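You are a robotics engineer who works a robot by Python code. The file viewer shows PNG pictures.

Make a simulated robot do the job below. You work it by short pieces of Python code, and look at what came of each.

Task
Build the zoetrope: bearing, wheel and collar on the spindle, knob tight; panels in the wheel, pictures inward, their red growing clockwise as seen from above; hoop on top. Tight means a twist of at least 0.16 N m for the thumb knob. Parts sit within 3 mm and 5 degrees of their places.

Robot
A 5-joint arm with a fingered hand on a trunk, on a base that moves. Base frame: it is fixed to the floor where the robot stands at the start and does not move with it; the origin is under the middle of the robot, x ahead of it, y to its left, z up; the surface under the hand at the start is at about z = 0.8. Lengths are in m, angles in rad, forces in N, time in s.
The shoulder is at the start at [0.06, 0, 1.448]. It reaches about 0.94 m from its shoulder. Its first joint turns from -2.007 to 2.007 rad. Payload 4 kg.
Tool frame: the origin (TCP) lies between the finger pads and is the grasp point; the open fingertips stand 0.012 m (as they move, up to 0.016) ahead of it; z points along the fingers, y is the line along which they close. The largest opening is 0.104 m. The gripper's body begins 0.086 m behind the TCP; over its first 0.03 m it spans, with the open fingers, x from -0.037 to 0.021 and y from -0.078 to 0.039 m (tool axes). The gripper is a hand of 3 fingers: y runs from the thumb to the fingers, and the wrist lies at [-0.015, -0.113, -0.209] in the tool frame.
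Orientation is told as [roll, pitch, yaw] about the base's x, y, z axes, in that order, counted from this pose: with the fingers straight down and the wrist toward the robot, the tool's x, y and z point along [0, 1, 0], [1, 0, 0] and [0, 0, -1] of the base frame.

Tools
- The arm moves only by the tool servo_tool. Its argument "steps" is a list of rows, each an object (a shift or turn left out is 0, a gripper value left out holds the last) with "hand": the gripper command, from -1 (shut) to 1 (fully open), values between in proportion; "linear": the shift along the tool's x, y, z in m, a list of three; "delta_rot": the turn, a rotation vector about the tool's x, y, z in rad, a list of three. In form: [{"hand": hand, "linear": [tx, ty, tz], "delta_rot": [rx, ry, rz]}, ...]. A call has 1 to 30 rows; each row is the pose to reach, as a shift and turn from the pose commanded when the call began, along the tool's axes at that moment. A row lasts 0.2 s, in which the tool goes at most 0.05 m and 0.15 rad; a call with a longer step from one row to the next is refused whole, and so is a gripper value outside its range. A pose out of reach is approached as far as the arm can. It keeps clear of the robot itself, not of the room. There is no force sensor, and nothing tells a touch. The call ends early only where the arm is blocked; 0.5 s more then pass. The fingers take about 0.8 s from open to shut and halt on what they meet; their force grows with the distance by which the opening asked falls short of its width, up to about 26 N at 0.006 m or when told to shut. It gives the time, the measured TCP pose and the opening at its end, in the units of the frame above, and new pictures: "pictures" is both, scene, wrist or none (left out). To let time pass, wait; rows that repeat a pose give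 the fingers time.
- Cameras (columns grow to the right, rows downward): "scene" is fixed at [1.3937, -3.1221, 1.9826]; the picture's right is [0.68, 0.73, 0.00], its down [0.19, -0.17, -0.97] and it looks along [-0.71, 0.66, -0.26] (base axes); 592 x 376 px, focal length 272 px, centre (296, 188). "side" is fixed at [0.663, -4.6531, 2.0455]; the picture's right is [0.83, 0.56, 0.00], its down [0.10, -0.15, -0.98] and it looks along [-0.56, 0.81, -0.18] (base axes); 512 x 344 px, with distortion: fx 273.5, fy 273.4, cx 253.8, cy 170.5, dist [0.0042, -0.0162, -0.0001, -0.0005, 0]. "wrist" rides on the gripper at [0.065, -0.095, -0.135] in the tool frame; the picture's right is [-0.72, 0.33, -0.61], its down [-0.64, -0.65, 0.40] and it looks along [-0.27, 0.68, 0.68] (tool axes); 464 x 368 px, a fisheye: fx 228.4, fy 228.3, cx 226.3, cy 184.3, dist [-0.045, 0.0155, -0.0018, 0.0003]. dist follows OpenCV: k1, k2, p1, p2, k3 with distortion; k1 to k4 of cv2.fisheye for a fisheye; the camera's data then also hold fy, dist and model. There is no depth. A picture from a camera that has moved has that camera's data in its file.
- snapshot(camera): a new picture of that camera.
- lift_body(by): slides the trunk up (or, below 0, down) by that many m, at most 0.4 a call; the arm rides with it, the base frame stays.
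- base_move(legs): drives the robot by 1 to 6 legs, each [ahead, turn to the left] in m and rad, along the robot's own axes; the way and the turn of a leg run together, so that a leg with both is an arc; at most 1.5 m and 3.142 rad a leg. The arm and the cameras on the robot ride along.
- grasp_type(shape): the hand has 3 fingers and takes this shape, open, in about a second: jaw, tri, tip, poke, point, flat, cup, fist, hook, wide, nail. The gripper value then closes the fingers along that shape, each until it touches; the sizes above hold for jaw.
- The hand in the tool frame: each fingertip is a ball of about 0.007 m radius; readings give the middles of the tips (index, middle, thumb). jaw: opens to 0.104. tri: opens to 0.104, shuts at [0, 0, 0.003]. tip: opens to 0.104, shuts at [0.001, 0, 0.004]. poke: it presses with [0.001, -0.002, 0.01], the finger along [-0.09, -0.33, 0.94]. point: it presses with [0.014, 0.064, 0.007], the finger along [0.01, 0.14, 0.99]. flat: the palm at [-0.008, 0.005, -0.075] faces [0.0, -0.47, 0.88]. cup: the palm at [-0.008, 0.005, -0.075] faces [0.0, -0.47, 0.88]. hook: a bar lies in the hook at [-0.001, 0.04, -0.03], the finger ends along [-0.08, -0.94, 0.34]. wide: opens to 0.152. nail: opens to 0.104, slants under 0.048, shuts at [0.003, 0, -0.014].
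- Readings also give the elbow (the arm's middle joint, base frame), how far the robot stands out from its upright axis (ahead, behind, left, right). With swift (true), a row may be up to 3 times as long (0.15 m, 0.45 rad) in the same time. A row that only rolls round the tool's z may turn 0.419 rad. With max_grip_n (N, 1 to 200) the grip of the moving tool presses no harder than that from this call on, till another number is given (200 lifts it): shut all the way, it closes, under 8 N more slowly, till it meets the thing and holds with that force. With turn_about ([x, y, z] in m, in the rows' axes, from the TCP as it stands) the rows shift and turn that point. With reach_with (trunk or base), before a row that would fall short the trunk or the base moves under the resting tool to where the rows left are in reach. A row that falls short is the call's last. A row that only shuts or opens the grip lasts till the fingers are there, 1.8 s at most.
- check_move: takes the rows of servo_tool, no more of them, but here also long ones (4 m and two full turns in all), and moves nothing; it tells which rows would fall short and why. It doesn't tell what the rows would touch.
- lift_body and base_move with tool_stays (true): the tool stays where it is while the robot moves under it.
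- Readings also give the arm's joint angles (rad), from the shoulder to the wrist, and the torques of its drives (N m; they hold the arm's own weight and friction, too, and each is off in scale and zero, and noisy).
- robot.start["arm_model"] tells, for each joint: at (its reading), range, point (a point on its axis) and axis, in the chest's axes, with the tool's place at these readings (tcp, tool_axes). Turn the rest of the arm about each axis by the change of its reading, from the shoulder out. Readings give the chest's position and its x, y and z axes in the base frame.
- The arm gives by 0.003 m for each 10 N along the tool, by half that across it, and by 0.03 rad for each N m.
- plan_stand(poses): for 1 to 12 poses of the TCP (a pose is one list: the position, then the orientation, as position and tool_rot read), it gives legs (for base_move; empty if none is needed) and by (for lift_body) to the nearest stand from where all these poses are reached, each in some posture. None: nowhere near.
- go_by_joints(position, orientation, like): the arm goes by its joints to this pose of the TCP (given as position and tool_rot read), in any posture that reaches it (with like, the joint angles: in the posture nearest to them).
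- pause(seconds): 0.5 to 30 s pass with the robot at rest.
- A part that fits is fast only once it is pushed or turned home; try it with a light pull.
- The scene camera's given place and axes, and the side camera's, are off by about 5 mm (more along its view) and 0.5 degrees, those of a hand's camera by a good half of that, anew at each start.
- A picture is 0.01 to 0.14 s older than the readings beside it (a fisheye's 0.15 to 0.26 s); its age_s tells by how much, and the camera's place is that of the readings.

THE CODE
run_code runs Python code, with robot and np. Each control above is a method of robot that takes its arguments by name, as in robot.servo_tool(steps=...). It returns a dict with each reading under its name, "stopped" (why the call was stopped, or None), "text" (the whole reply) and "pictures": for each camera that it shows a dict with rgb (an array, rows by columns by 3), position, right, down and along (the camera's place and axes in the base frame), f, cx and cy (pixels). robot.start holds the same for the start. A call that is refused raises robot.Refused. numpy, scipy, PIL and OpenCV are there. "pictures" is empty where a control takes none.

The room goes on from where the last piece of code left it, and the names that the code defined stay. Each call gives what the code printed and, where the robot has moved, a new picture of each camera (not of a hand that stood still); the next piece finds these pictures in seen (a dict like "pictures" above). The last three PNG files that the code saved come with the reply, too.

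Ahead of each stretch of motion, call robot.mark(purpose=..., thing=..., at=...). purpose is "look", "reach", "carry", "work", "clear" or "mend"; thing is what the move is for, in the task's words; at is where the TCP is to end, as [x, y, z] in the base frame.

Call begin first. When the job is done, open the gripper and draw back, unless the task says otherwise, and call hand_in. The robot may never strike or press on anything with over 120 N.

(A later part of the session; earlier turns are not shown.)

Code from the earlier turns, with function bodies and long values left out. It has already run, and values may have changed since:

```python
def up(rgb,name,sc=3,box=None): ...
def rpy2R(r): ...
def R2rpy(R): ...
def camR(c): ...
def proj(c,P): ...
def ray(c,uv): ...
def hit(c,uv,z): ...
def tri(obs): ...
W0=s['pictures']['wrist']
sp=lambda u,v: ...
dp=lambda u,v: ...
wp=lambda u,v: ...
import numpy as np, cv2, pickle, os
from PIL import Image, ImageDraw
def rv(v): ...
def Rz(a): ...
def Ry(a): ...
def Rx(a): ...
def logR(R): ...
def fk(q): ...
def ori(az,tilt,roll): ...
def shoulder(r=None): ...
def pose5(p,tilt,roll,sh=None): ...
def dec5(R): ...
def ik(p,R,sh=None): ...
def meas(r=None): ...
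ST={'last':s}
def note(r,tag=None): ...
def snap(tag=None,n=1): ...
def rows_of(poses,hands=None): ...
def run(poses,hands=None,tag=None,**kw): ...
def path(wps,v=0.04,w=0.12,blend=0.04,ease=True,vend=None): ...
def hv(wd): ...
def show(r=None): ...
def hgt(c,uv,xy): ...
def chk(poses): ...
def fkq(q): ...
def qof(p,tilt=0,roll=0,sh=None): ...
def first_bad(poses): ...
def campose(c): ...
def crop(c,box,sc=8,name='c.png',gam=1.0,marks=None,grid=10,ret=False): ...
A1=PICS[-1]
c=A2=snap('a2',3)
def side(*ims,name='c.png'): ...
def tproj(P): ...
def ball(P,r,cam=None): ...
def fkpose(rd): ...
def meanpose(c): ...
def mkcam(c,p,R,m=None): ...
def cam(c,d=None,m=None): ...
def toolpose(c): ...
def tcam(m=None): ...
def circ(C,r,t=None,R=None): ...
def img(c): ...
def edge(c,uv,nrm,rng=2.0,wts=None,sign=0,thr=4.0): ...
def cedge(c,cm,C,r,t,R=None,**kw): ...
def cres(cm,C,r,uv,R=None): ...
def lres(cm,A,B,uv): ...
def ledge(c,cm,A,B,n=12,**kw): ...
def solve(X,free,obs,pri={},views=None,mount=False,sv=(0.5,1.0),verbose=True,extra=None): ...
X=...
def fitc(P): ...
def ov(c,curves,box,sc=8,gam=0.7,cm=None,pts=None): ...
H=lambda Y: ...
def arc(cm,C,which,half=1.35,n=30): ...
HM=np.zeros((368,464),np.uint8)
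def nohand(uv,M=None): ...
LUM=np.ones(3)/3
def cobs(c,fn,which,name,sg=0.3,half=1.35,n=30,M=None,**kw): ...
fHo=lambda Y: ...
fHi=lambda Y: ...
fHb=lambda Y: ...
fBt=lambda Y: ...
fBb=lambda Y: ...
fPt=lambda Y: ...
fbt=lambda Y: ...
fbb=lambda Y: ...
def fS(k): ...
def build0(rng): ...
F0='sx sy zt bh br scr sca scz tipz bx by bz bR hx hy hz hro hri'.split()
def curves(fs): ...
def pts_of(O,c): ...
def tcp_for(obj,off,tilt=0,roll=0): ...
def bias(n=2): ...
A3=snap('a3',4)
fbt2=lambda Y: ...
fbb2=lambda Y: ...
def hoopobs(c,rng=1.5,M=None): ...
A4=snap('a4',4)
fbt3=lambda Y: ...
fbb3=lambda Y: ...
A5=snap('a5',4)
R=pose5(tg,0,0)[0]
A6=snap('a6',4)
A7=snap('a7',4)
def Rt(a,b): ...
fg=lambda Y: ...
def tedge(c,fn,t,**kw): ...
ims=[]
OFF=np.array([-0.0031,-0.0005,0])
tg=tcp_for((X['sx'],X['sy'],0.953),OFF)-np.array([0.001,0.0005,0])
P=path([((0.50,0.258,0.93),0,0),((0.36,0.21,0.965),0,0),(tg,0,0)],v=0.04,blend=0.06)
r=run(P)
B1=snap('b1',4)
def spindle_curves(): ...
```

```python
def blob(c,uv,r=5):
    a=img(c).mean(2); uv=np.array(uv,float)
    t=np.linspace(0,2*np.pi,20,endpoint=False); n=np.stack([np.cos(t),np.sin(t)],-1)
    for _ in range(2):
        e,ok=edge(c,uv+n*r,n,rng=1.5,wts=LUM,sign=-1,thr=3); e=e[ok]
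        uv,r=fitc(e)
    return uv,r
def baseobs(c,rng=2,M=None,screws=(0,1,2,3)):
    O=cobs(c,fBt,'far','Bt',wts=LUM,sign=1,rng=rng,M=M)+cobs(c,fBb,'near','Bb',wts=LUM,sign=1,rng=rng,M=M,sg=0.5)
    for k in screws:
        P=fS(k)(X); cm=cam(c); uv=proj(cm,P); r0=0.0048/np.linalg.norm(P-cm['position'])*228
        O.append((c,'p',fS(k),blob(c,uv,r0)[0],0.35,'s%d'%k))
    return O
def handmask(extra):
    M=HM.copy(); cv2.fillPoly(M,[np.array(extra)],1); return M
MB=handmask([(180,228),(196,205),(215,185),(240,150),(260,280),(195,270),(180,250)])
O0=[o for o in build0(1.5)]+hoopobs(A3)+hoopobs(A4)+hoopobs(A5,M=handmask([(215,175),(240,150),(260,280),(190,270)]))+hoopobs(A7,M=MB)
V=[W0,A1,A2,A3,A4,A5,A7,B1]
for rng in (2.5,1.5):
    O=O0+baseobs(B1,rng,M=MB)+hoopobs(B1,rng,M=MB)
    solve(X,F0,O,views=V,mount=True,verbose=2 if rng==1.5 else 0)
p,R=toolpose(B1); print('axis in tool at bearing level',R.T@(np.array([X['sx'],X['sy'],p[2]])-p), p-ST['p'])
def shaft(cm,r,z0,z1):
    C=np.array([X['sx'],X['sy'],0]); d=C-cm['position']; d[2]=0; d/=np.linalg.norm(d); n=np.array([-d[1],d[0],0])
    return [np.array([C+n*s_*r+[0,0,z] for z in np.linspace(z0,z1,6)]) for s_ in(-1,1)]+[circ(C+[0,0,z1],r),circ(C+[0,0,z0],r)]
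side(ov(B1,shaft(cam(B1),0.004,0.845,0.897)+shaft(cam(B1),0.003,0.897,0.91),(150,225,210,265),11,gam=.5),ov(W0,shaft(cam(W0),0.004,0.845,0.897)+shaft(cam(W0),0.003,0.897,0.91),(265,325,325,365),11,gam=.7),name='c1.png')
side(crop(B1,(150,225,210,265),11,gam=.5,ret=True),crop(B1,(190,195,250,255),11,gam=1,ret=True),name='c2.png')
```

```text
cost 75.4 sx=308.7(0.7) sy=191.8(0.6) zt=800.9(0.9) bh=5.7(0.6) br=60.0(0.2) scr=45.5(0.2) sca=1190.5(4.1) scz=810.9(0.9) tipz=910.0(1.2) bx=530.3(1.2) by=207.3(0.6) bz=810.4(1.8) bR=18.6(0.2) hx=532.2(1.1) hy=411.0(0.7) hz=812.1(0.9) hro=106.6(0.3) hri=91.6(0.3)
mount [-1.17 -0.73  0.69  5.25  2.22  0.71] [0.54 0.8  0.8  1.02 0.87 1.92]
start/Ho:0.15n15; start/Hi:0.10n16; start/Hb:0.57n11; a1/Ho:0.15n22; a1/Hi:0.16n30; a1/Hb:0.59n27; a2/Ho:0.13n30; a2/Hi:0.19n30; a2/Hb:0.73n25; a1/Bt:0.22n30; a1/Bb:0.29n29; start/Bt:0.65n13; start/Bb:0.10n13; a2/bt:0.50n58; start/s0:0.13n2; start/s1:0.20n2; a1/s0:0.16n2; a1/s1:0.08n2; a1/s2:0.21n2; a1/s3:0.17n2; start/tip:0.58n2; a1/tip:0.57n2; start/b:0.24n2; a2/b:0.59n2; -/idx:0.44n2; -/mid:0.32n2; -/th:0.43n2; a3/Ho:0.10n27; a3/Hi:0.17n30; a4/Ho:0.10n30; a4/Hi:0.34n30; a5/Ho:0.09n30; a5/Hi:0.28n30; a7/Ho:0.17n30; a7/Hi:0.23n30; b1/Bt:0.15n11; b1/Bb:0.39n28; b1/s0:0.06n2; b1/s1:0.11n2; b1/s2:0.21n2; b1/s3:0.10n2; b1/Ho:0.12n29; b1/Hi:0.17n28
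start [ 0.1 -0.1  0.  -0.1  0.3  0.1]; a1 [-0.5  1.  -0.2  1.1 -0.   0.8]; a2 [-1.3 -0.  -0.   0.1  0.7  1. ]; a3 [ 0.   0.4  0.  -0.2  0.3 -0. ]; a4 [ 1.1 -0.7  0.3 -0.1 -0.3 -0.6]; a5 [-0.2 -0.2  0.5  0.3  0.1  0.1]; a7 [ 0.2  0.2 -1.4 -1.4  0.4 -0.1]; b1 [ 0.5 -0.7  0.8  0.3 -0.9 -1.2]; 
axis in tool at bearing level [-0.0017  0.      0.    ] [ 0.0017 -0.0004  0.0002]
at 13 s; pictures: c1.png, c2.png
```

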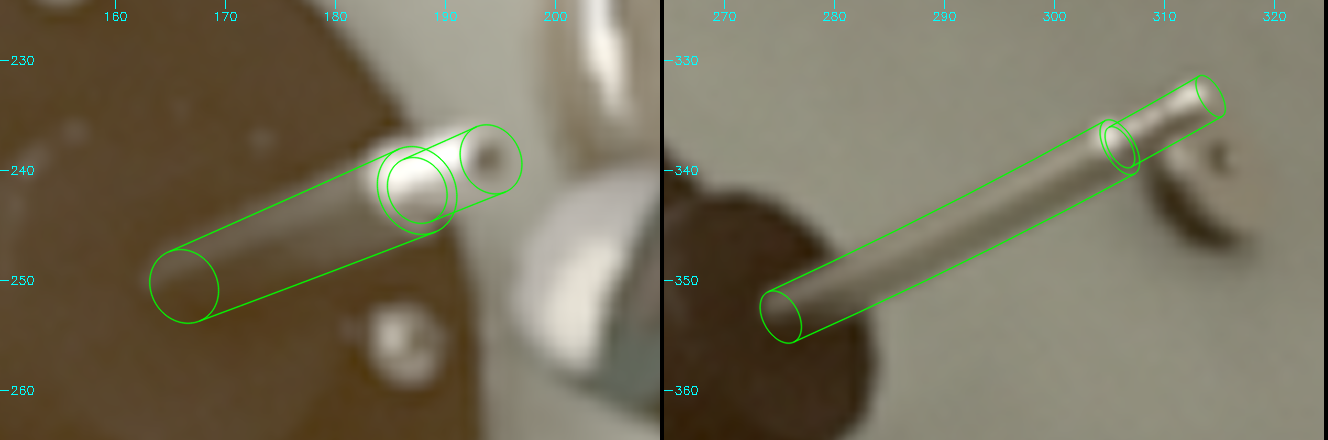

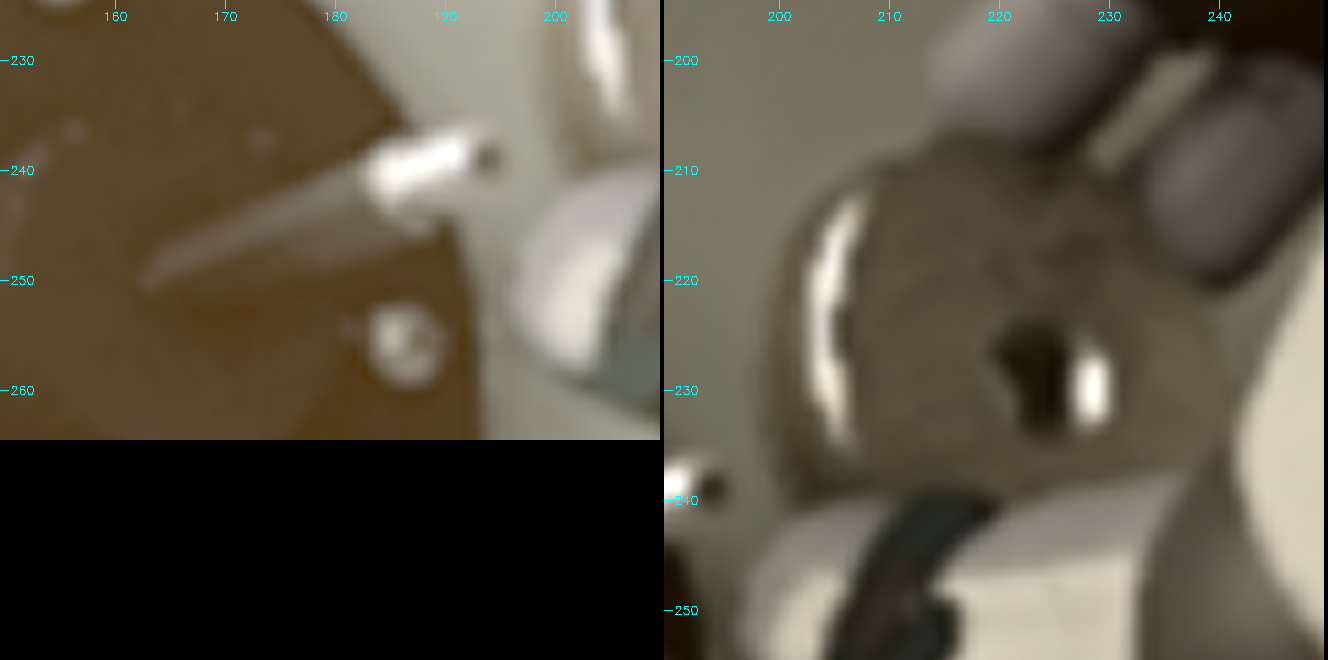

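```python
def tray(uv,axis,val):
    cm=tcam(); d=ray(cm,uv); return cm['position']+d*(val-cm['position'][axis])/d[axis]
print(tray((224.4,229.0),1,-0.0003),tray((224.4,229.0),1,0.0005))
OFF=np.array([-0.0034,-0.0002,0])
def axis_in_tool(c,zt=0.0):
    p,R=toolpose(c); A=R.T@(np.array([X['sx'],X['sy'],0.9])-p); d=R.T@[0,0,1.]; return A+d*(zt-A[2])/d[2]
def corr(c,off):
    p,R=toolpose(c); e=R@(axis_in_tool(c,off[2])-off); e[2]=0; return e
e=corr(B1,OFF); print(e)
tg=ST['p']+e; tg[2]=0.9225
r=run(path([(tg,0,0)],v=0.012)); show(); print(r['fingertips']); B2=snap('b2',4)
def refit(c,fo,rngs=(2.5,1.5),sv=None):
    for rng in rngs:
        O=fo(c,rng); solve(X,[],O,views=[c],verbose=2 if rng==rngs[-1] else 0)
    return O
O=refit(B2,lambda c,g:baseobs(c,g,M=MB,screws=(0,1,2))+hoopobs(c,g,M=MB))
print(axis_in_tool(B2),corr(B2,OFF),toolpose(B2)[0])
side(ov(B2,spindle_curves()+shaft(cam(B2),0.004,0.845,0.897)+shaft(cam(B2),0.003,0.897,0.91)+[np.array([[X['sx'],X['sy'],z] for z in np.linspace(0.91,0.93,3)])],(110,190,250,300),8,gam=.6,pts=pts_of(O,B2)))
```

```text
[-0.0042 -0.0003  0.0001] [-0.0048  0.0005  0.0012]
[-0.0008  0.0015  0.    ]
t 13.9 pos [0.3046 0.1948 0.9224] cmd [0.3052 0.1951 0.9225] d(mm) [-0.6 -0.3 -0.1] dR(mrad) [ 1.4 -0.2 -1.1] az,tilt,roll [0.623 0.001 0.002] w 0.0316
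  q [-0.623, 1.428, 0.0, 2.231, 0.0, -1.164, 0.002] tau [-0.11, -14.53, -0.76, 1.53, 0.01, -0.8, 0.03] base [-0.0009, 0.0002, 0.004] chest [-0.0002, 0.0002, 1.4476]
[[0.0058, 0.0208, 0.0037], [-0.0111, 0.0228, 0.0044], [0.0007, -0.0234, 0.0027]]
cost 6.7 
b2/Bt:0.20n9; b2/Bb:0.35n28; b2/s0:0.15n2; b2/s1:0.10n2; b2/s2:0.10n2; b2/Ho:0.17n29; b2/Hi:0.09n27
b2 [ 0.5 -0.5  0.6  0.1 -0.7  0.3]; 
[-0.0041  0.0013  0.    ] [0.0016 0.0003 0.    ] [0.3053 0.1944 0.9238]
at 14 s; pictures: scene, wrist, side, c.png
```

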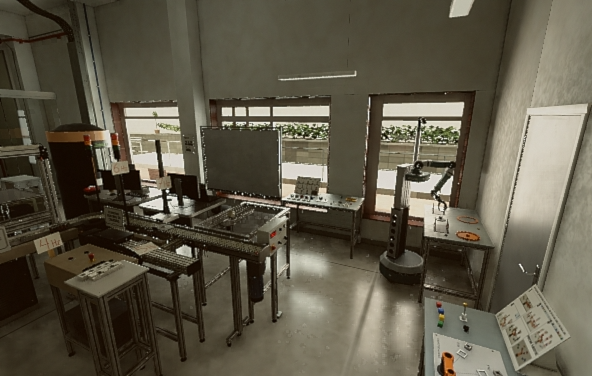

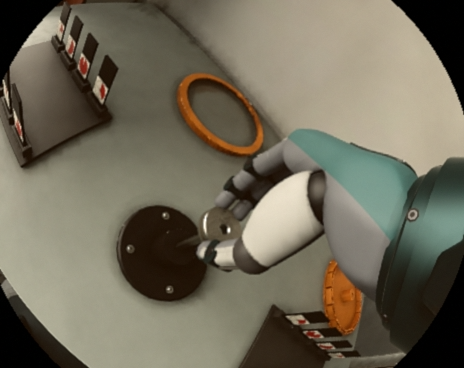

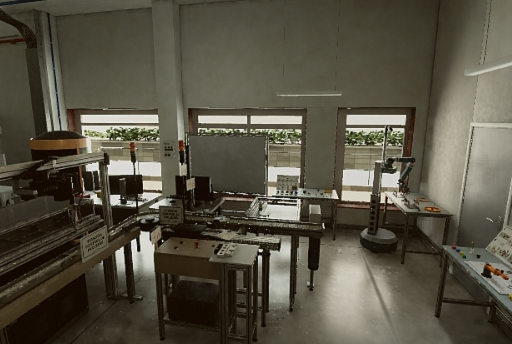

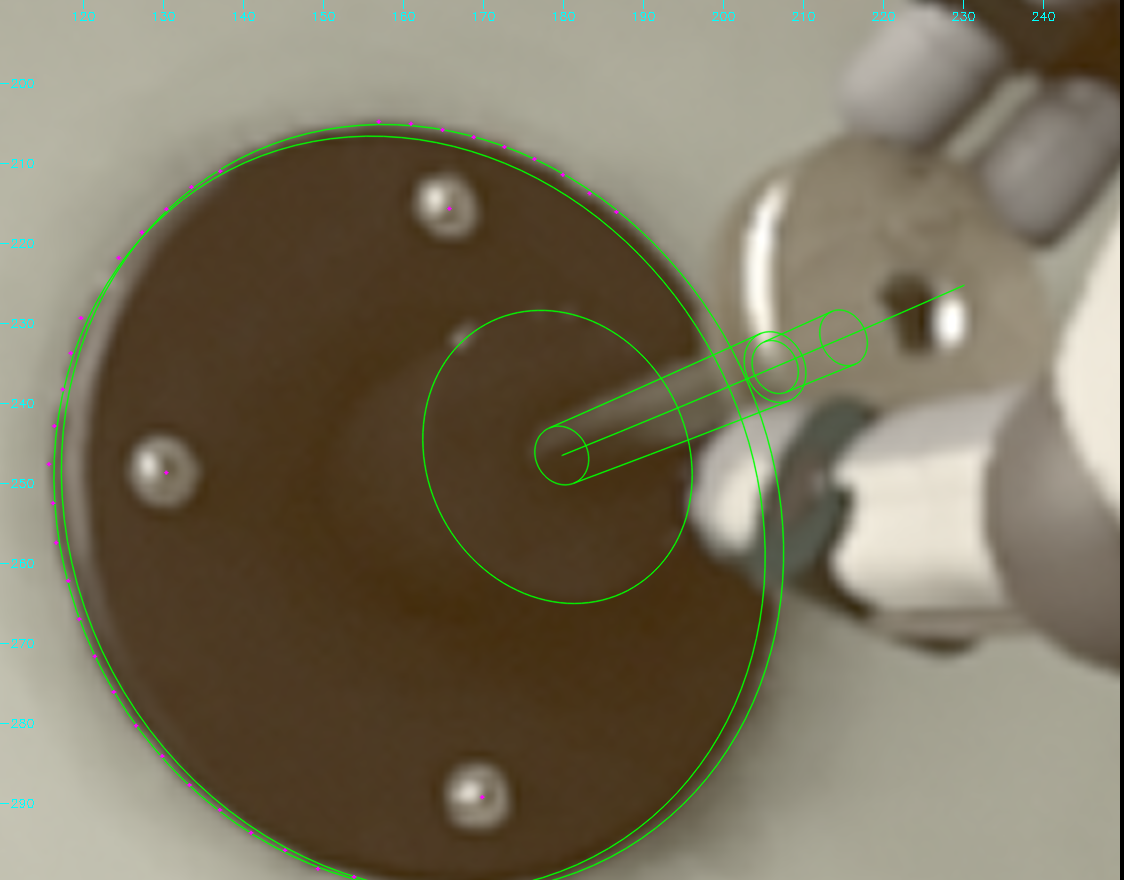

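```python
OFF=np.array([-0.0041,-0.0002,0]); e=corr(B2,OFF); print(e)
t1=ST['p']+e+[0,0,-0.002]; t2=t1+[0,0,-0.015]
r=run(path([(t1,0,0),(t2,0,0)],v=0.004,blend=0.001,ease=False)); show(); print(r['fingertips']); B3=snap('b3',4)
O=refit(B3,lambda c,g:baseobs(c,g,M=MB,screws=(0,1,2))+hoopobs(c,g,M=MB))
print(axis_in_tool(B3),corr(B3,OFF),toolpose(B3)[0])
side(ov(B3,shaft(cam(B3),0.003,0.897,0.91),(185,195,250,260),10,gam=.8),crop(B3,(185,195,250,260),10,gam=.8,ret=True))
```

```text
[0.0012 0.0009 0.    ]
t 15.4 pos [0.3054 0.1956 0.903 ] cmd [0.3064 0.1959 0.9055] d(mm) [-1.  -0.3 -2.5] dR(mrad) [ 0.2  1.4 -1.1] az,tilt,roll [ 0.623 -0.001  0.002] w 0.0305
  q [-0.625, 1.478, 0.0, 2.175, 0.0, -1.157, 0.003] tau [0.32, -15.49, -0.76, 0.66, -0.02, -1.26, 0.01] base [-0.0009, 0.0002, 0.004] chest [-0.0004, 0.0002, 1.4476]
[[0.0058, 0.0208, 0.0037], [-0.0108, 0.022, 0.0037], [-0.0001, -0.0256, 0.0037]]
cost 8.3 
b3/Bt:0.18n8; b3/Bb:0.34n28; b3/s0:0.20n2; b3/s1:0.16n2; b3/s2:0.25n2; b3/Ho:0.14n29; b3/Hi:0.10n29
b3 [ 0.4 -0.7  0.9 -0.  -0.7  0.4]; 
[-0.0046  0.0002  0.    ] [ 0.0006 -0.0002  0.    ] [0.3059 0.1954 0.9048]
at 15 s; pictures: scene, wrist, side, c.png
```

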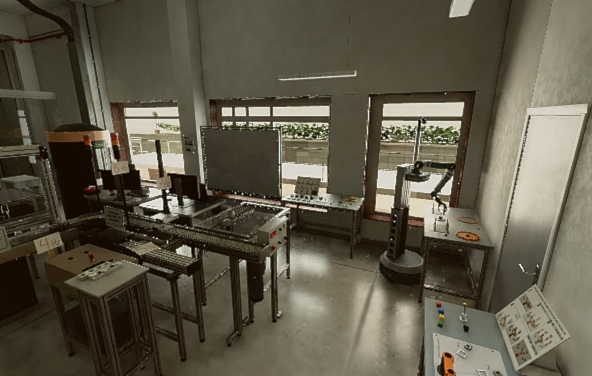

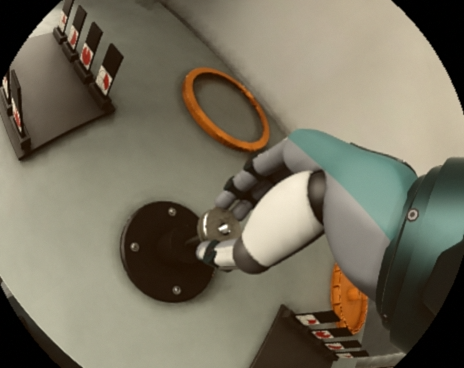

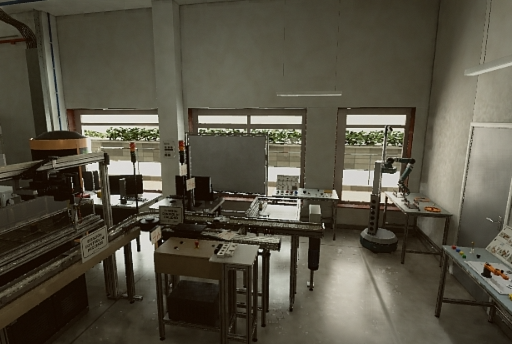

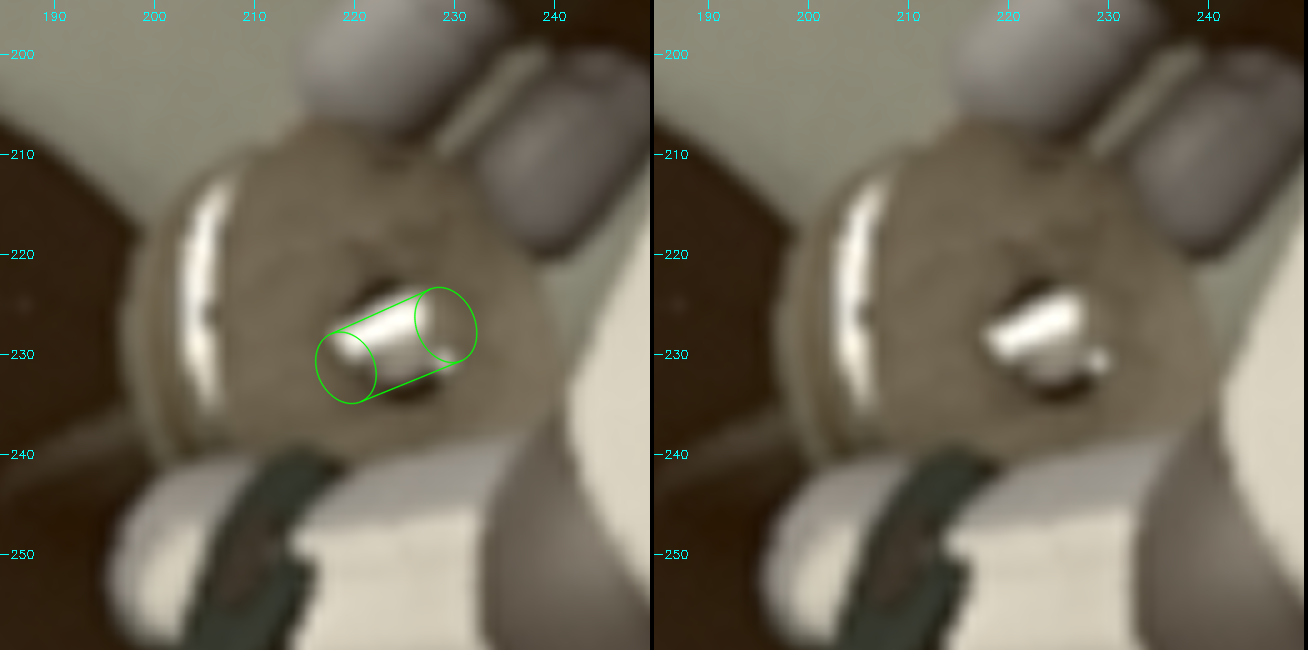

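```python
t1=ST['p']+[0.0004,-0.0001,-0.012]; t2=t1.copy(); t2[2]=0.856
P=path([(t1,0,0)],v=0.004,ease=False); P+=[(p,pose5(p,0,0)[0]) for p in np.linspace(t1,t2,6)[1:]]
r=run(P); show(); print(r['fingertips']); B4=snap('b4',4)
O=refit(B4,lambda c,g:baseobs(c,g,M=MB,screws=(1,))+hoopobs(c,g,M=MB))
print(axis_in_tool(B4),corr(B4,OFF),toolpose(B4)[0])
side(ov(B4,curves([fPt])+shaft(cam(B4),0.004,0.845,0.897)+shaft(cam(B4),0.003,0.897,0.91),(175,185,260,270),8,gam=.7),crop(B4,(175,185,260,270),8,gam=.6,ret=True))
```

```text
t 17.6 pos [0.3075 0.1947 0.8571] cmd [0.3068 0.1958 0.856 ] d(mm) [ 0.7 -1.1  1.1] dR(mrad) [-0.6  0.8  0.3] az,tilt,roll [ 0.622 -0.001 -0.   ] w 0.0295
  q [-0.621, 1.613, 0.0, 2.028, 0.0, -1.147, 0.002] tau [1.17, -14.94, -0.63, -0.28, -0.01, -1.14, -0.15] base [-0.0009, 0.0002, 0.004] chest [-0.0007, 0.0006, 1.4476]
[[0.0063, 0.0204, 0.0045], [-0.0108, 0.022, 0.0037], [0.0009, -0.025, 0.0027]]
cost 9.3 
b4/Bt:0.23n6; b4/Bb:0.38n24; b4/s1:0.05n2; b4/Ho:0.19n30; b4/Hi:0.16n30
b4 [-0.5 -0.8  0.7  0.8 -1.1  0.5]; 
[-0.0037 -0.      0.    ] [-0.0001  0.0004  0.    ] [0.3066 0.1948 0.8578]
at 18 s; pictures: scene, wrist, side, c.png
```

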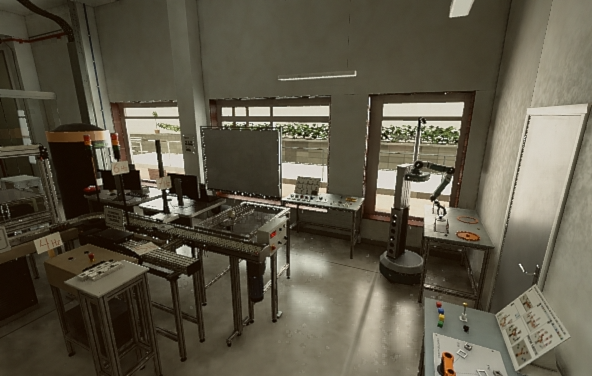

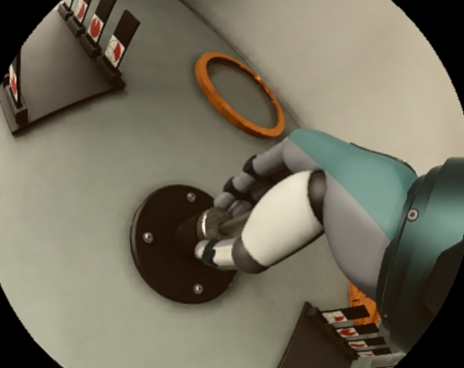

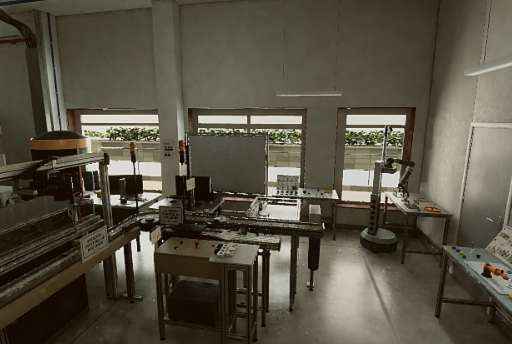

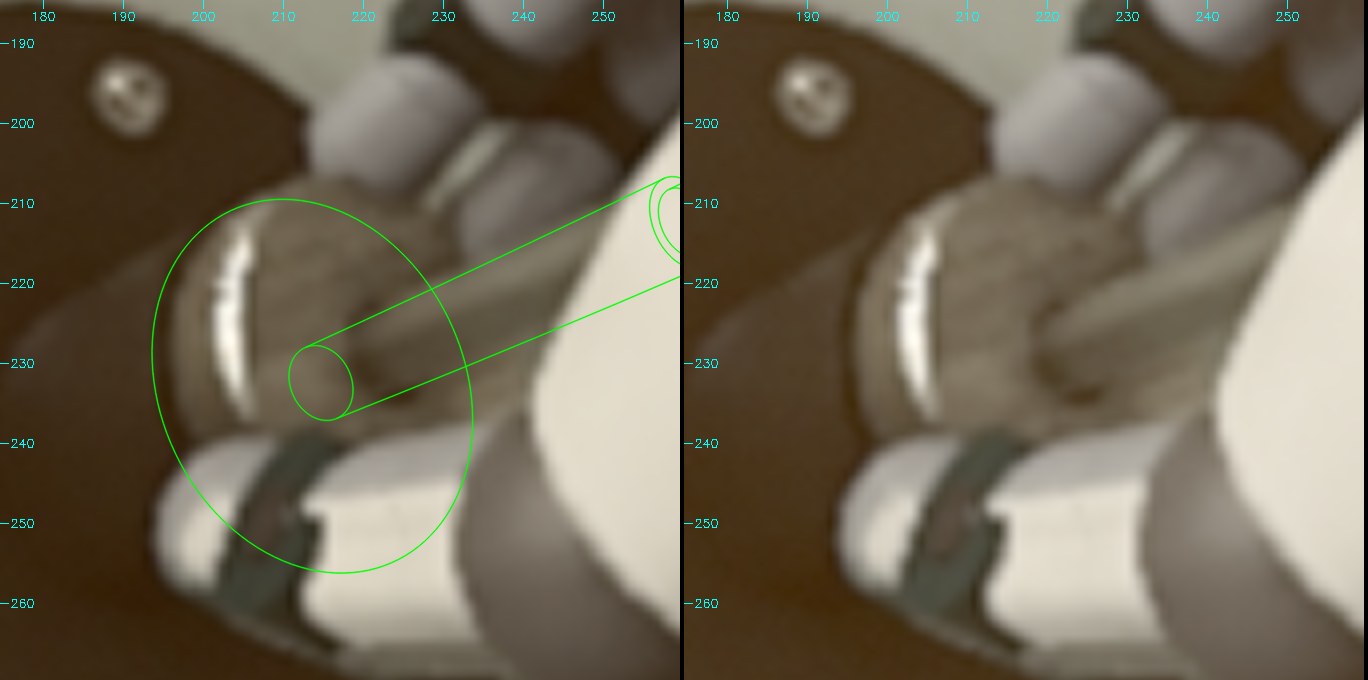

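```python
t1=ST['p']+[-0.0002,0.0002,-0.003]; R=pose5(t1,0,0)[0]
r=run([(t1,R),(t1,R),(t1,R)],[None,None,hv(0.056)]); show()
robot.mark(purpose='clear',thing='bearing',at=[0.307,0.195,0.95])
P=path([(t1+[0,0,0.09],0,0)],v=0.035); r=run(P); show(); B5=snap('b5',4)
robot.mark(purpose='reach',thing='wheel',at=[0.693,-0.108,0.825])
P=path([((0.34,0.15,0.975),0,0),((0.46,-0.06,0.975),0,0)],v=0.045); print(first_bad(P)); r=run(P); show(); C1=snap('c1',4)
side(crop(B5,(130,205,220,295),7,gam=.6,ret=True),name='c1.png'); up(C1['rgb'],'w.png',3)
```

```text
t 19.2 pos [0.307  0.196  0.8528] cmd [0.3066 0.196  0.853 ] d(mm) [ 0.4 -0.  -0.2] dR(mrad) [ 1.4 -0.2  1. ] az,tilt,roll [0.623 0.001 0.002] w 0.0564
  q [-0.623, 1.623, 0.0, 2.014, 0.0, -1.141, 0.002] tau [-0.43, -13.72, -0.77, 1.41, -0.04, -0.77, -0.01] base [-0.0008, 0.0002, 0.004] chest [-0.0002, 0.0002, 1.4476]
t 20.3 pos [0.3069 0.1966 0.9432] cmd [0.3066 0.196  0.943 ] d(mm) [0.3 0.6 0.2] dR(mrad) [ 0.6 -0.8 -1. ] az,tilt,roll [ 0.622  0.001 -0.   ] w 0.0557
  q [-0.621, 1.361, 0.0, 2.281, 0.0, -1.148, 0.0] tau [-0.49, -14.47, -0.41, 1.43, 0.01, -0.77, 0.04] base [-0.0009, 0.0002, 0.004] chest [-0.0004, 0.0001, 1.4476]
(None, None)
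t 22.5 pos [ 0.4617 -0.0619  0.9762] cmd [ 0.46  -0.06   0.975] d(mm) [ 1.7 -1.9  1.2] dR(mrad) [-4.7 -3.2 -1.8] az,tilt,roll [-0.193  0.004 -0.007] w 0.0557
  q [0.19, 1.187, 0.0, 2.166, 0.0, -0.859, -0.005] tau [0.38, -15.39, -0.75, -0.76, 0.01, -0.88, -0.05] base [-0.0009, 0.0002, 0.004] chest [-0.0003, 0.0001, 1.4476]
at 22 s; pictures: scene, wrist, side, c1.png, w.png
```

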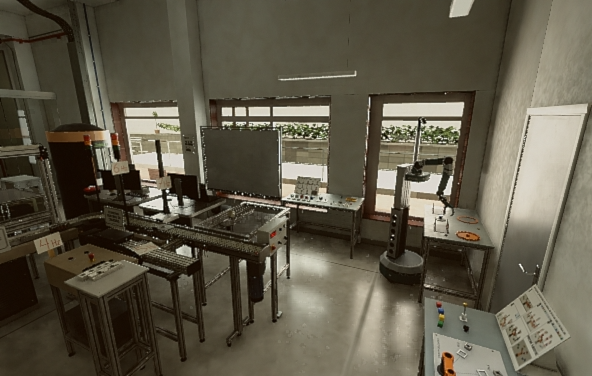

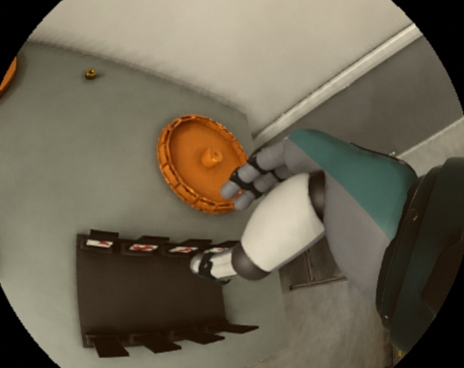

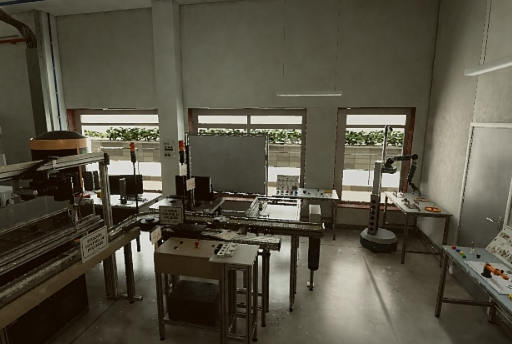

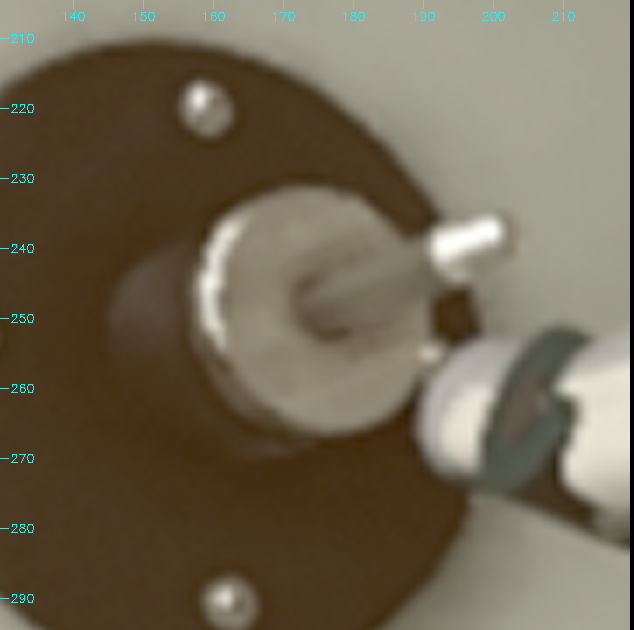

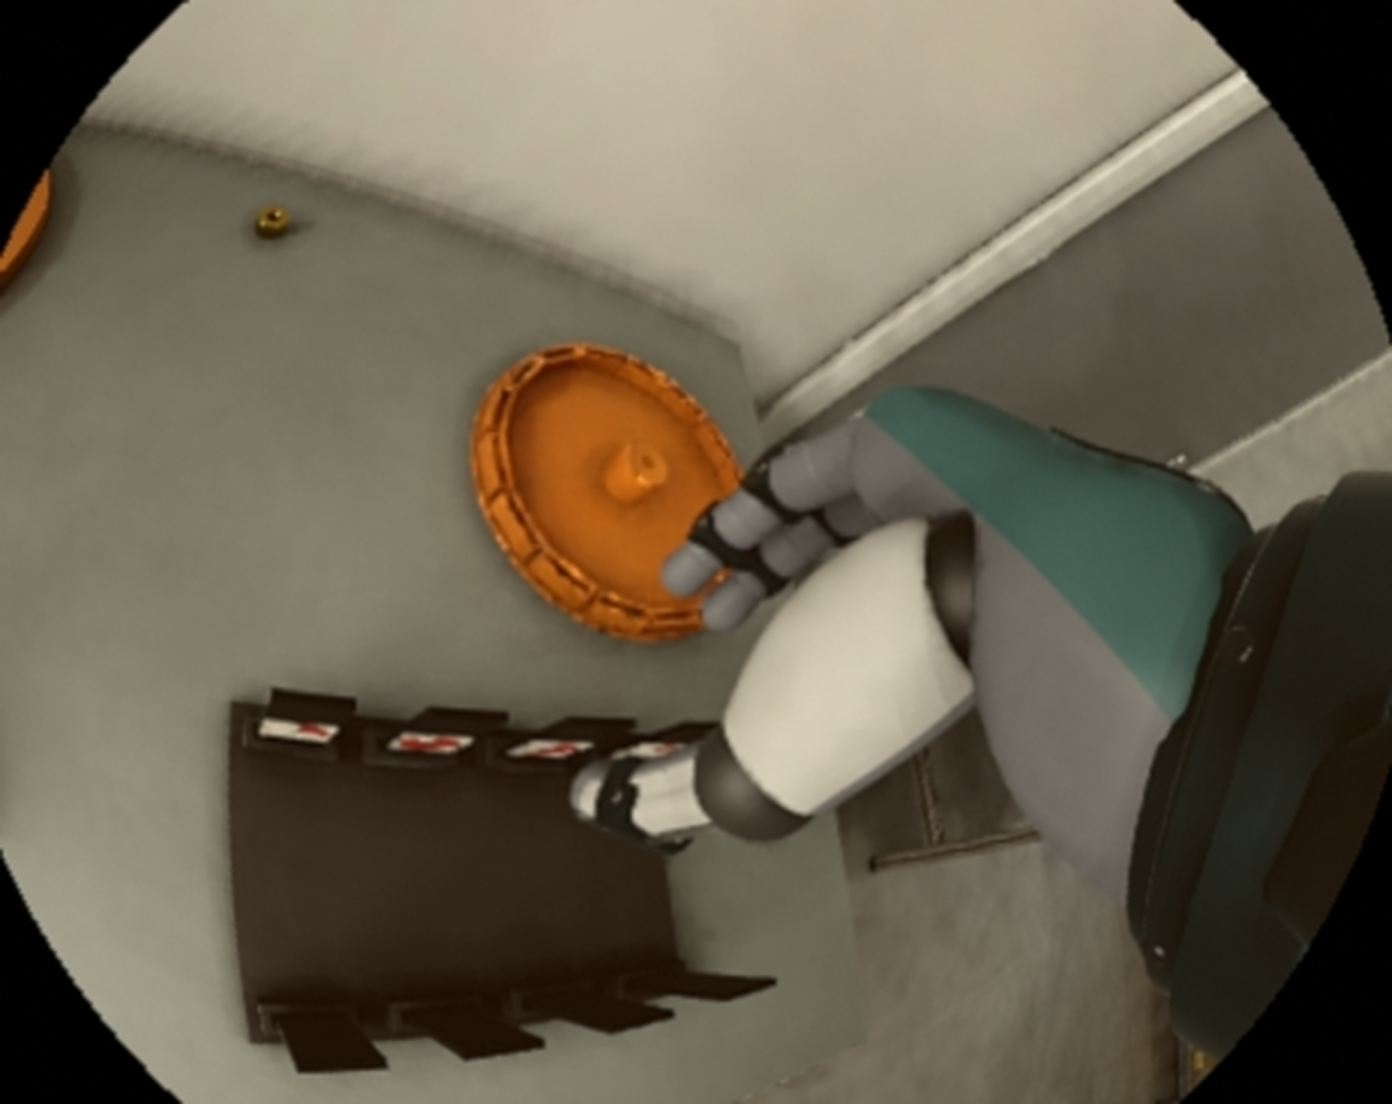

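```python
print(tri([(cam(A1),(323.2,330.2)),(cam(A2),(341,322.3)),(cam(C1),wp(648,462))]))
print('collar',tri([(cam(W0),(339.2,333.2)),(cam(A2),(258,190)),(cam(C1),wp(273,216))]))
hub=tri([(cam(A1),(323.2,330.2)),(cam(A2),(341,322.3)),(cam(C1),wp(648,462))])[0]
tg=tcp_for((hub[0],hub[1],0.875),(-0.003,0,0))
P=path([((0.62,-0.095,0.955),0,0),(tg,0,0)],v=0.04,blend=0.06); print(first_bad(P), ik(*P[-1]), ik(tg-[0,0,0.06],P[-1][1]))
r=run(P); show(); C2=snap('c2',6)
crop(C2,(100,130,290,340),6,gam=.9)
```

```text
(array([ 0.6869, -0.105 ,  0.8276]), [array([-0.2229,  0.0415]), array([ 0.2175, -0.0548]), array([ 0.0566, -0.0691])])
collar (array([0.7041, 0.1981, 0.8081]), [array([0.2358, 0.4087]), array([-0.5305, -0.4763]), array([-0.1423, -0.2146])])
(None, None) [-0.185   1.6351  1.0627 -0.2021] [-0.185   1.8639  0.7594 -0.1275]
t 24.5 pos [ 0.6878 -0.1027  0.8743] cmd [ 0.6874 -0.1021  0.875 ] d(mm) [ 0.4 -0.6 -0.7] dR(mrad) [-3.8  1.7  3. ] az,tilt,roll [-0.187 -0.001 -0.007] w 0.0557
  q [0.187, 1.634, 0.0, 1.065, 0.0, -0.201, -0.005] tau [-0.21, -20.08, -0.47, -5.77, 0.01, -0.81, 0.02] base [-0.0009, 0.0002, 0.004] chest [-0.0003, -0.0, 1.4476]
at 24 s; pictures: scene, wrist, side, c.png
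```

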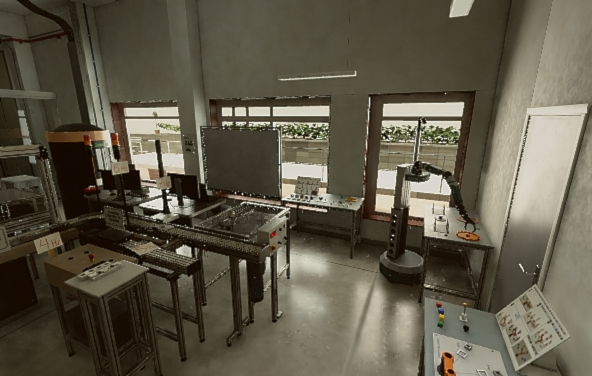

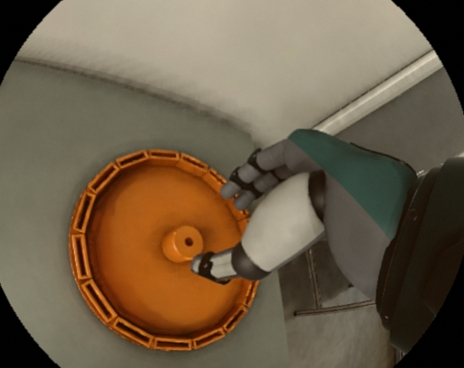

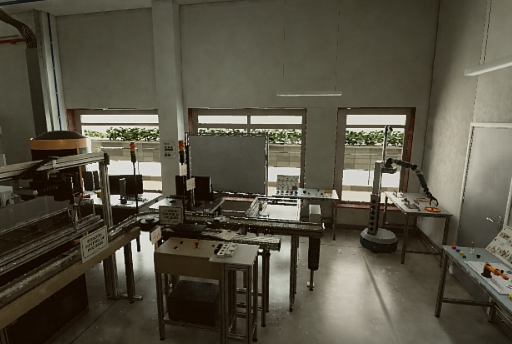

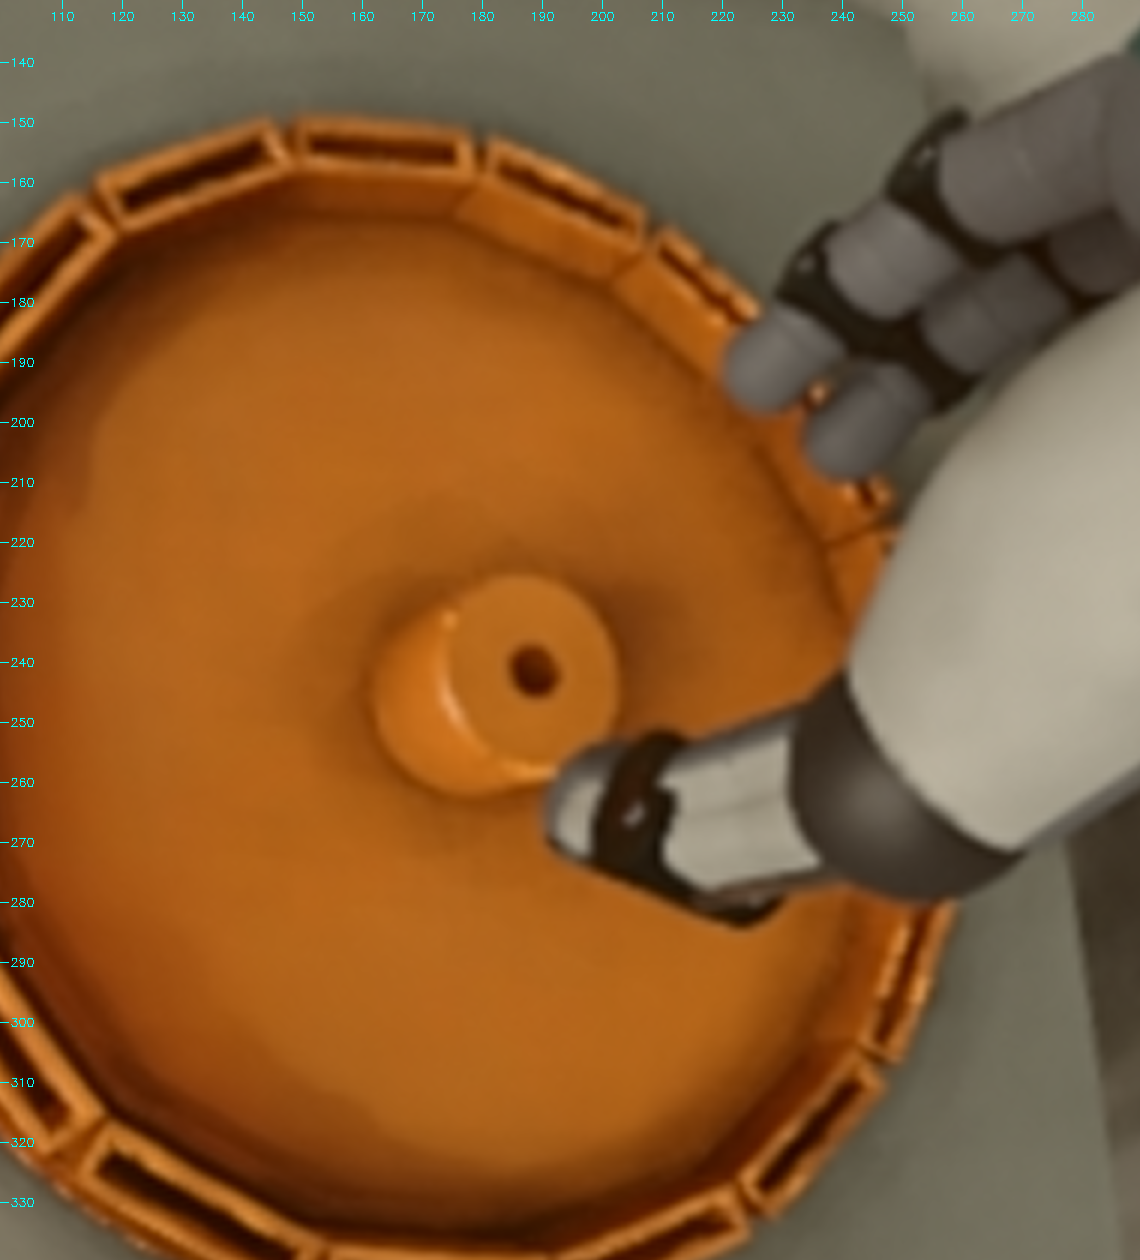

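```python
def rect(c,O,ex,ey,wx,wy,res=0.00025,cm=None,gam=1.0,gain=1.0):
    cm=cm or cam(c); xs=np.arange(wx[0],wx[1],res); ys=np.arange(wy[1],wy[0],-res)
    P=np.asarray(O)+xs[None,:,None]*np.asarray(ex)+ys[:,None,None]*np.asarray(ey); uv=proj(cm,P).astype(np.float32)
    im=cv2.remap(img(c),uv[...,0],uv[...,1],cv2.INTER_CUBIC)
    return (255*(np.clip(im*gain,0,255)/255)**gam).astype(np.uint8)
print(tri([(cam(A1),(323.2,330.2)),(cam(A2),(341,322.3)),(cam(C1),wp(648,462)),(cam(C2),(188.7,241.5))]))
hub=tri([(cam(A1),(323.2,330.2)),(cam(A2),(341,322.3)),(cam(C1),wp(648,462)),(cam(C2),(188.7,241.5))])[0]
im=rect(C2,[hub[0],hub[1],0.818],[1,0,0],[0,1,0],(-.12,.12),(-.12,.12),0.0002)
for k in range(0,1200,100): cv2.line(im,(k,0),(k,12),(0,255,255)); cv2.line(im,(0,k),(12,k),(0,255,255))
cv2.drawMarker(im,(600,600),(0,255,255))
Image.fromarray(im).save('c.png')
```

```text
(array([ 0.6838, -0.1023,  0.8296]), [array([-0.2959, -0.0478]), array([0.2791, 0.2826]), array([-0.8023, -0.299 ]), array([ 1.7333, -0.0493])])
at 24 s; pictures: c.png
```

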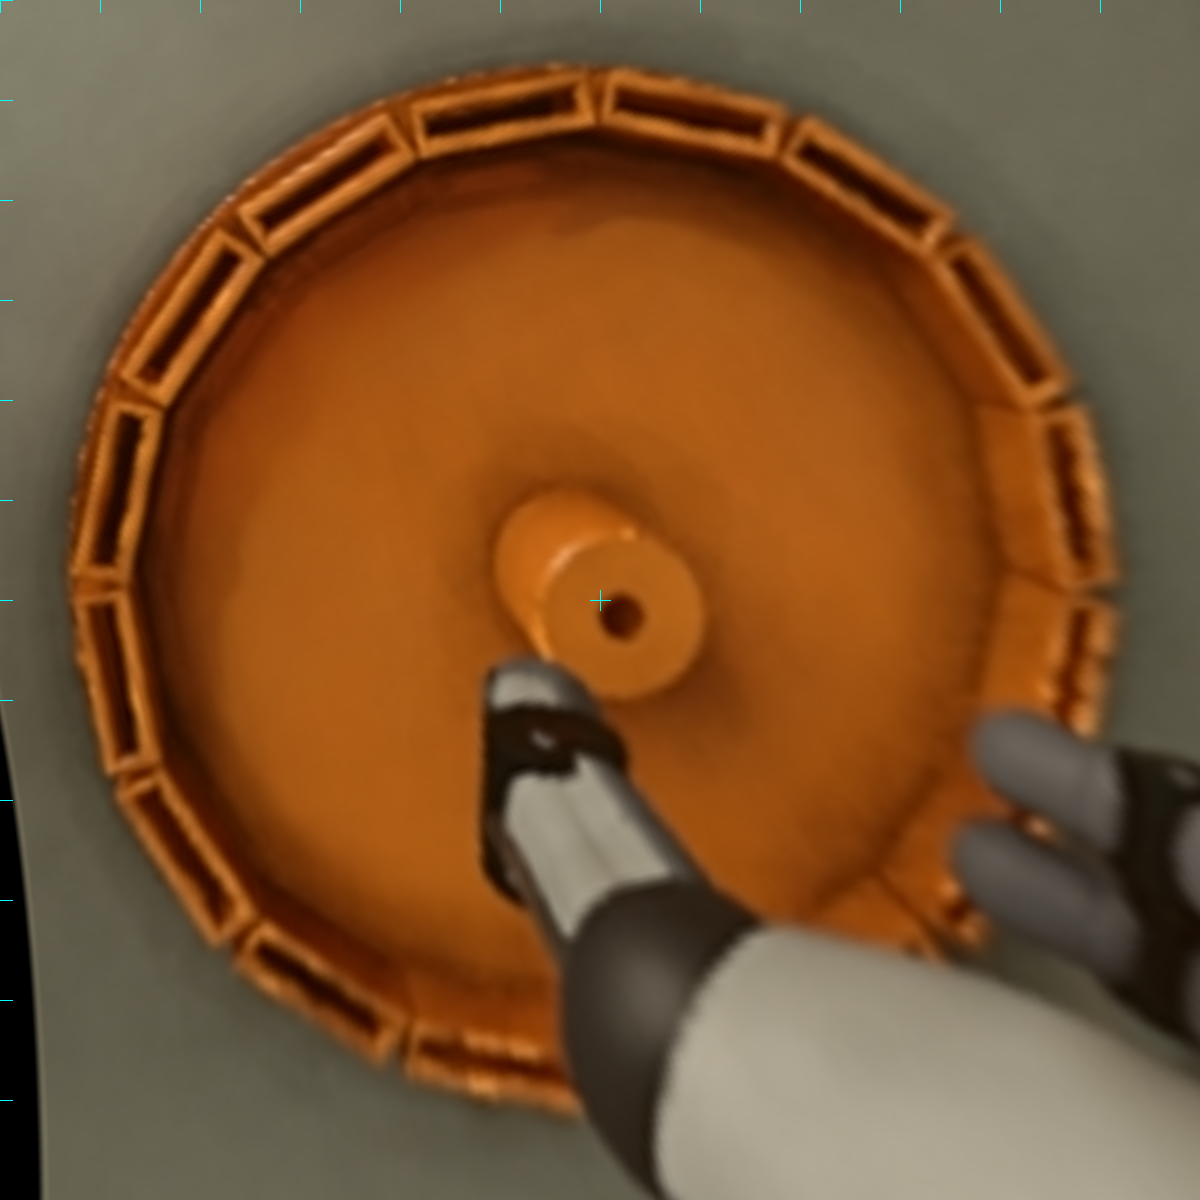

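```python
lib4=r'''
def eobs(c,fn,name,sg=0.3,M=None,tool=False,keep=None,**kw):
    """fn(Y)->(P,D,N): edgelet points, directions, and the way toward the brighter side"""
    cm=tcam() if tool else cam(c); P,D,N=fn(X); uv=proj(cm,P); tg=proj(cm,P+D*1e-4)-uv
    n=np.stack([tg[:,1],-tg[:,0]],-1); n/=np.linalg.norm(n,axis=1,keepdims=True)+1e-12
    n*=np.sign(np.sum(n*(proj(cm,P+N*1e-4)-uv),1))[:,None]
    e,ok=edge(c,uv,n,**kw); i=np.round(uv).astype(int).clip(0,[463,367]); M=HM if M is None else M
    ok&=(M[i[:,1],i[:,0]]==0)&(np.hypot(uv[:,0]-226.3,uv[:,1]-184.3)<238)
    if keep is not None: ok&=keep(cm,P,D,N,uv)
    if ok.sum()<2: return []
    def res(Y,cm,uv,ok=ok):
        P,D,N=fn(Y); n=np.cross(P[ok]-cm['position'],D[ok]); n/=np.linalg.norm(n,axis=1,keepdims=True)
        return np.sum(ray(cm,uv)*n,1)*cm['f']
    return [(None if tool else c,'f',res,e[ok],sg,name)]
def wpose(Y,k='w'):
    return np.array([Y[k+'x'],Y[k+'y'],Y[k+'z']]),rv([Y.get(k+'p',0),Y.get(k+'q',0),0])@Rz(Y[k+'a'])
def slot_edges(Y,k='w',slots=range(16),kind='long'):
    C,R=wpose(Y,k); a=np.array(list(slots))*np.pi/8; er=np.stack([np.cos(a),np.sin(a),0*a],-1)@R.T; et=np.stack([-np.sin(a),np.cos(a),0*a],-1)@R.T
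    P=[];D=[];N=[]; O=C+er*Y['Rs']+R[:,2]*Y['hs']
    for s_ in(-1,1):
        if kind=='long':
            for t in(-.011,-.004,.004,.011): P.append(O+er*s_*Y['Ws']/2+et*t); D.append(et); N.append(er*s_)
        else: P.append(O+et*s_*Y['Ls']/2); D.append(er); N.append(et*s_)
    return np.vstack(P),np.vstack(D),np.vstack(N)
def slot_curves(Y,k='w',slots=range(16),outer=False):
    C,R=wpose(Y,k); out=[]
    for i in slots:
        a=i*np.pi/8; er=R@[np.cos(a),np.sin(a),0]; et=R@[-np.sin(a),np.cos(a),0]; O=C+er*Y['Rs']+R[:,2]*Y['hs']
        out.append(np.array([O+er*u*Y['Ws']/2+et*v*Y['Ls']/2 for u,v in[(1,1),(1,-1),(-1,-1),(-1,1),(1,1)]]))
    return out
def wcirc(hk,rk,k='w'):
    def f(Y):
        C,R=wpose(Y,k); return C+R[:,2]*(Y[hk] if hk else 0),Y[rk],R
    return f
RED=np.array([1,0.5,0])/1.5
def wheelobs(c,rng=1.5,k='w',M=None,slots=range(16),tool=False,thr=10):
    return eobs(c,lambda Y:slot_edges(Y,k,slots),'sl',M=M,wts=RED,sign=1,rng=rng,thr=thr,tool=tool)+eobs(c,lambda Y:slot_edges(Y,k,slots,'end'),'se',M=M,wts=RED,sign=1,rng=rng,thr=thr*.8,sg=0.4,tool=tool)
'''
exec(lib4)
X.update(wx=0.6826,wy=-0.1004,wz=0.801,wa=0.012+np.pi/16,Rs=0.0985,hs=0.017,Ws=0.0044,Ls=0.032,hh=0.029,Rh=0.0153,Rb=0.0045,hd=0.004,Rd=0.105)
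def hubobs(c,uv,k='w',sg=0.3): return [(c,'p',lambda Y:wcirc('hh','Rh',k)(Y)[0],np.array(uv),sg,'hub')]
for rng in (2,1.5,1.2):
    O=wheelobs(C2,rng)+hubobs(C2,(188.7,241.5)); solve(X,'wx wy wa Rs Ws Ls hh'.split(),O,verbose=2 if rng==1.2 else 0)
side(ov(C2,slot_curves(X)+curves([wcirc('hh','Rh'),wcirc('hh','Rb'),wcirc('hd','Rh'),wcirc('hd','Rd')]),(60,140,270,360),6,gam=.9),name='c1.png')
side(ov(C1,slot_curves(X)+curves([wcirc('hh','Rh'),wcirc('hh','Rb'),wcirc('hd','Rh'),wcirc(None,'Rd')]),(150,108,255,220),7,gam=.9),ov(A2,slot_curves(X)+curves([wcirc('hh','Rh'),wcirc('hd','Rh'),wcirc(None,'Rd')]),(290,265,365,368),7,gam=.9),name='c2.png')
```

```text
cost 5.1 wx=682.2(0.1) wy=-99.9(0.2) wa=189.1(1.8) Rs=97.1(0.1) Ws=4.8(0.3) Ls=30.7(0.3) hh=30.5(0.6)
c2/sl:0.30n102; c2/se:0.33n24; c2/hub:0.03n2
at 24 s; pictures: c1.png, c2.png
```

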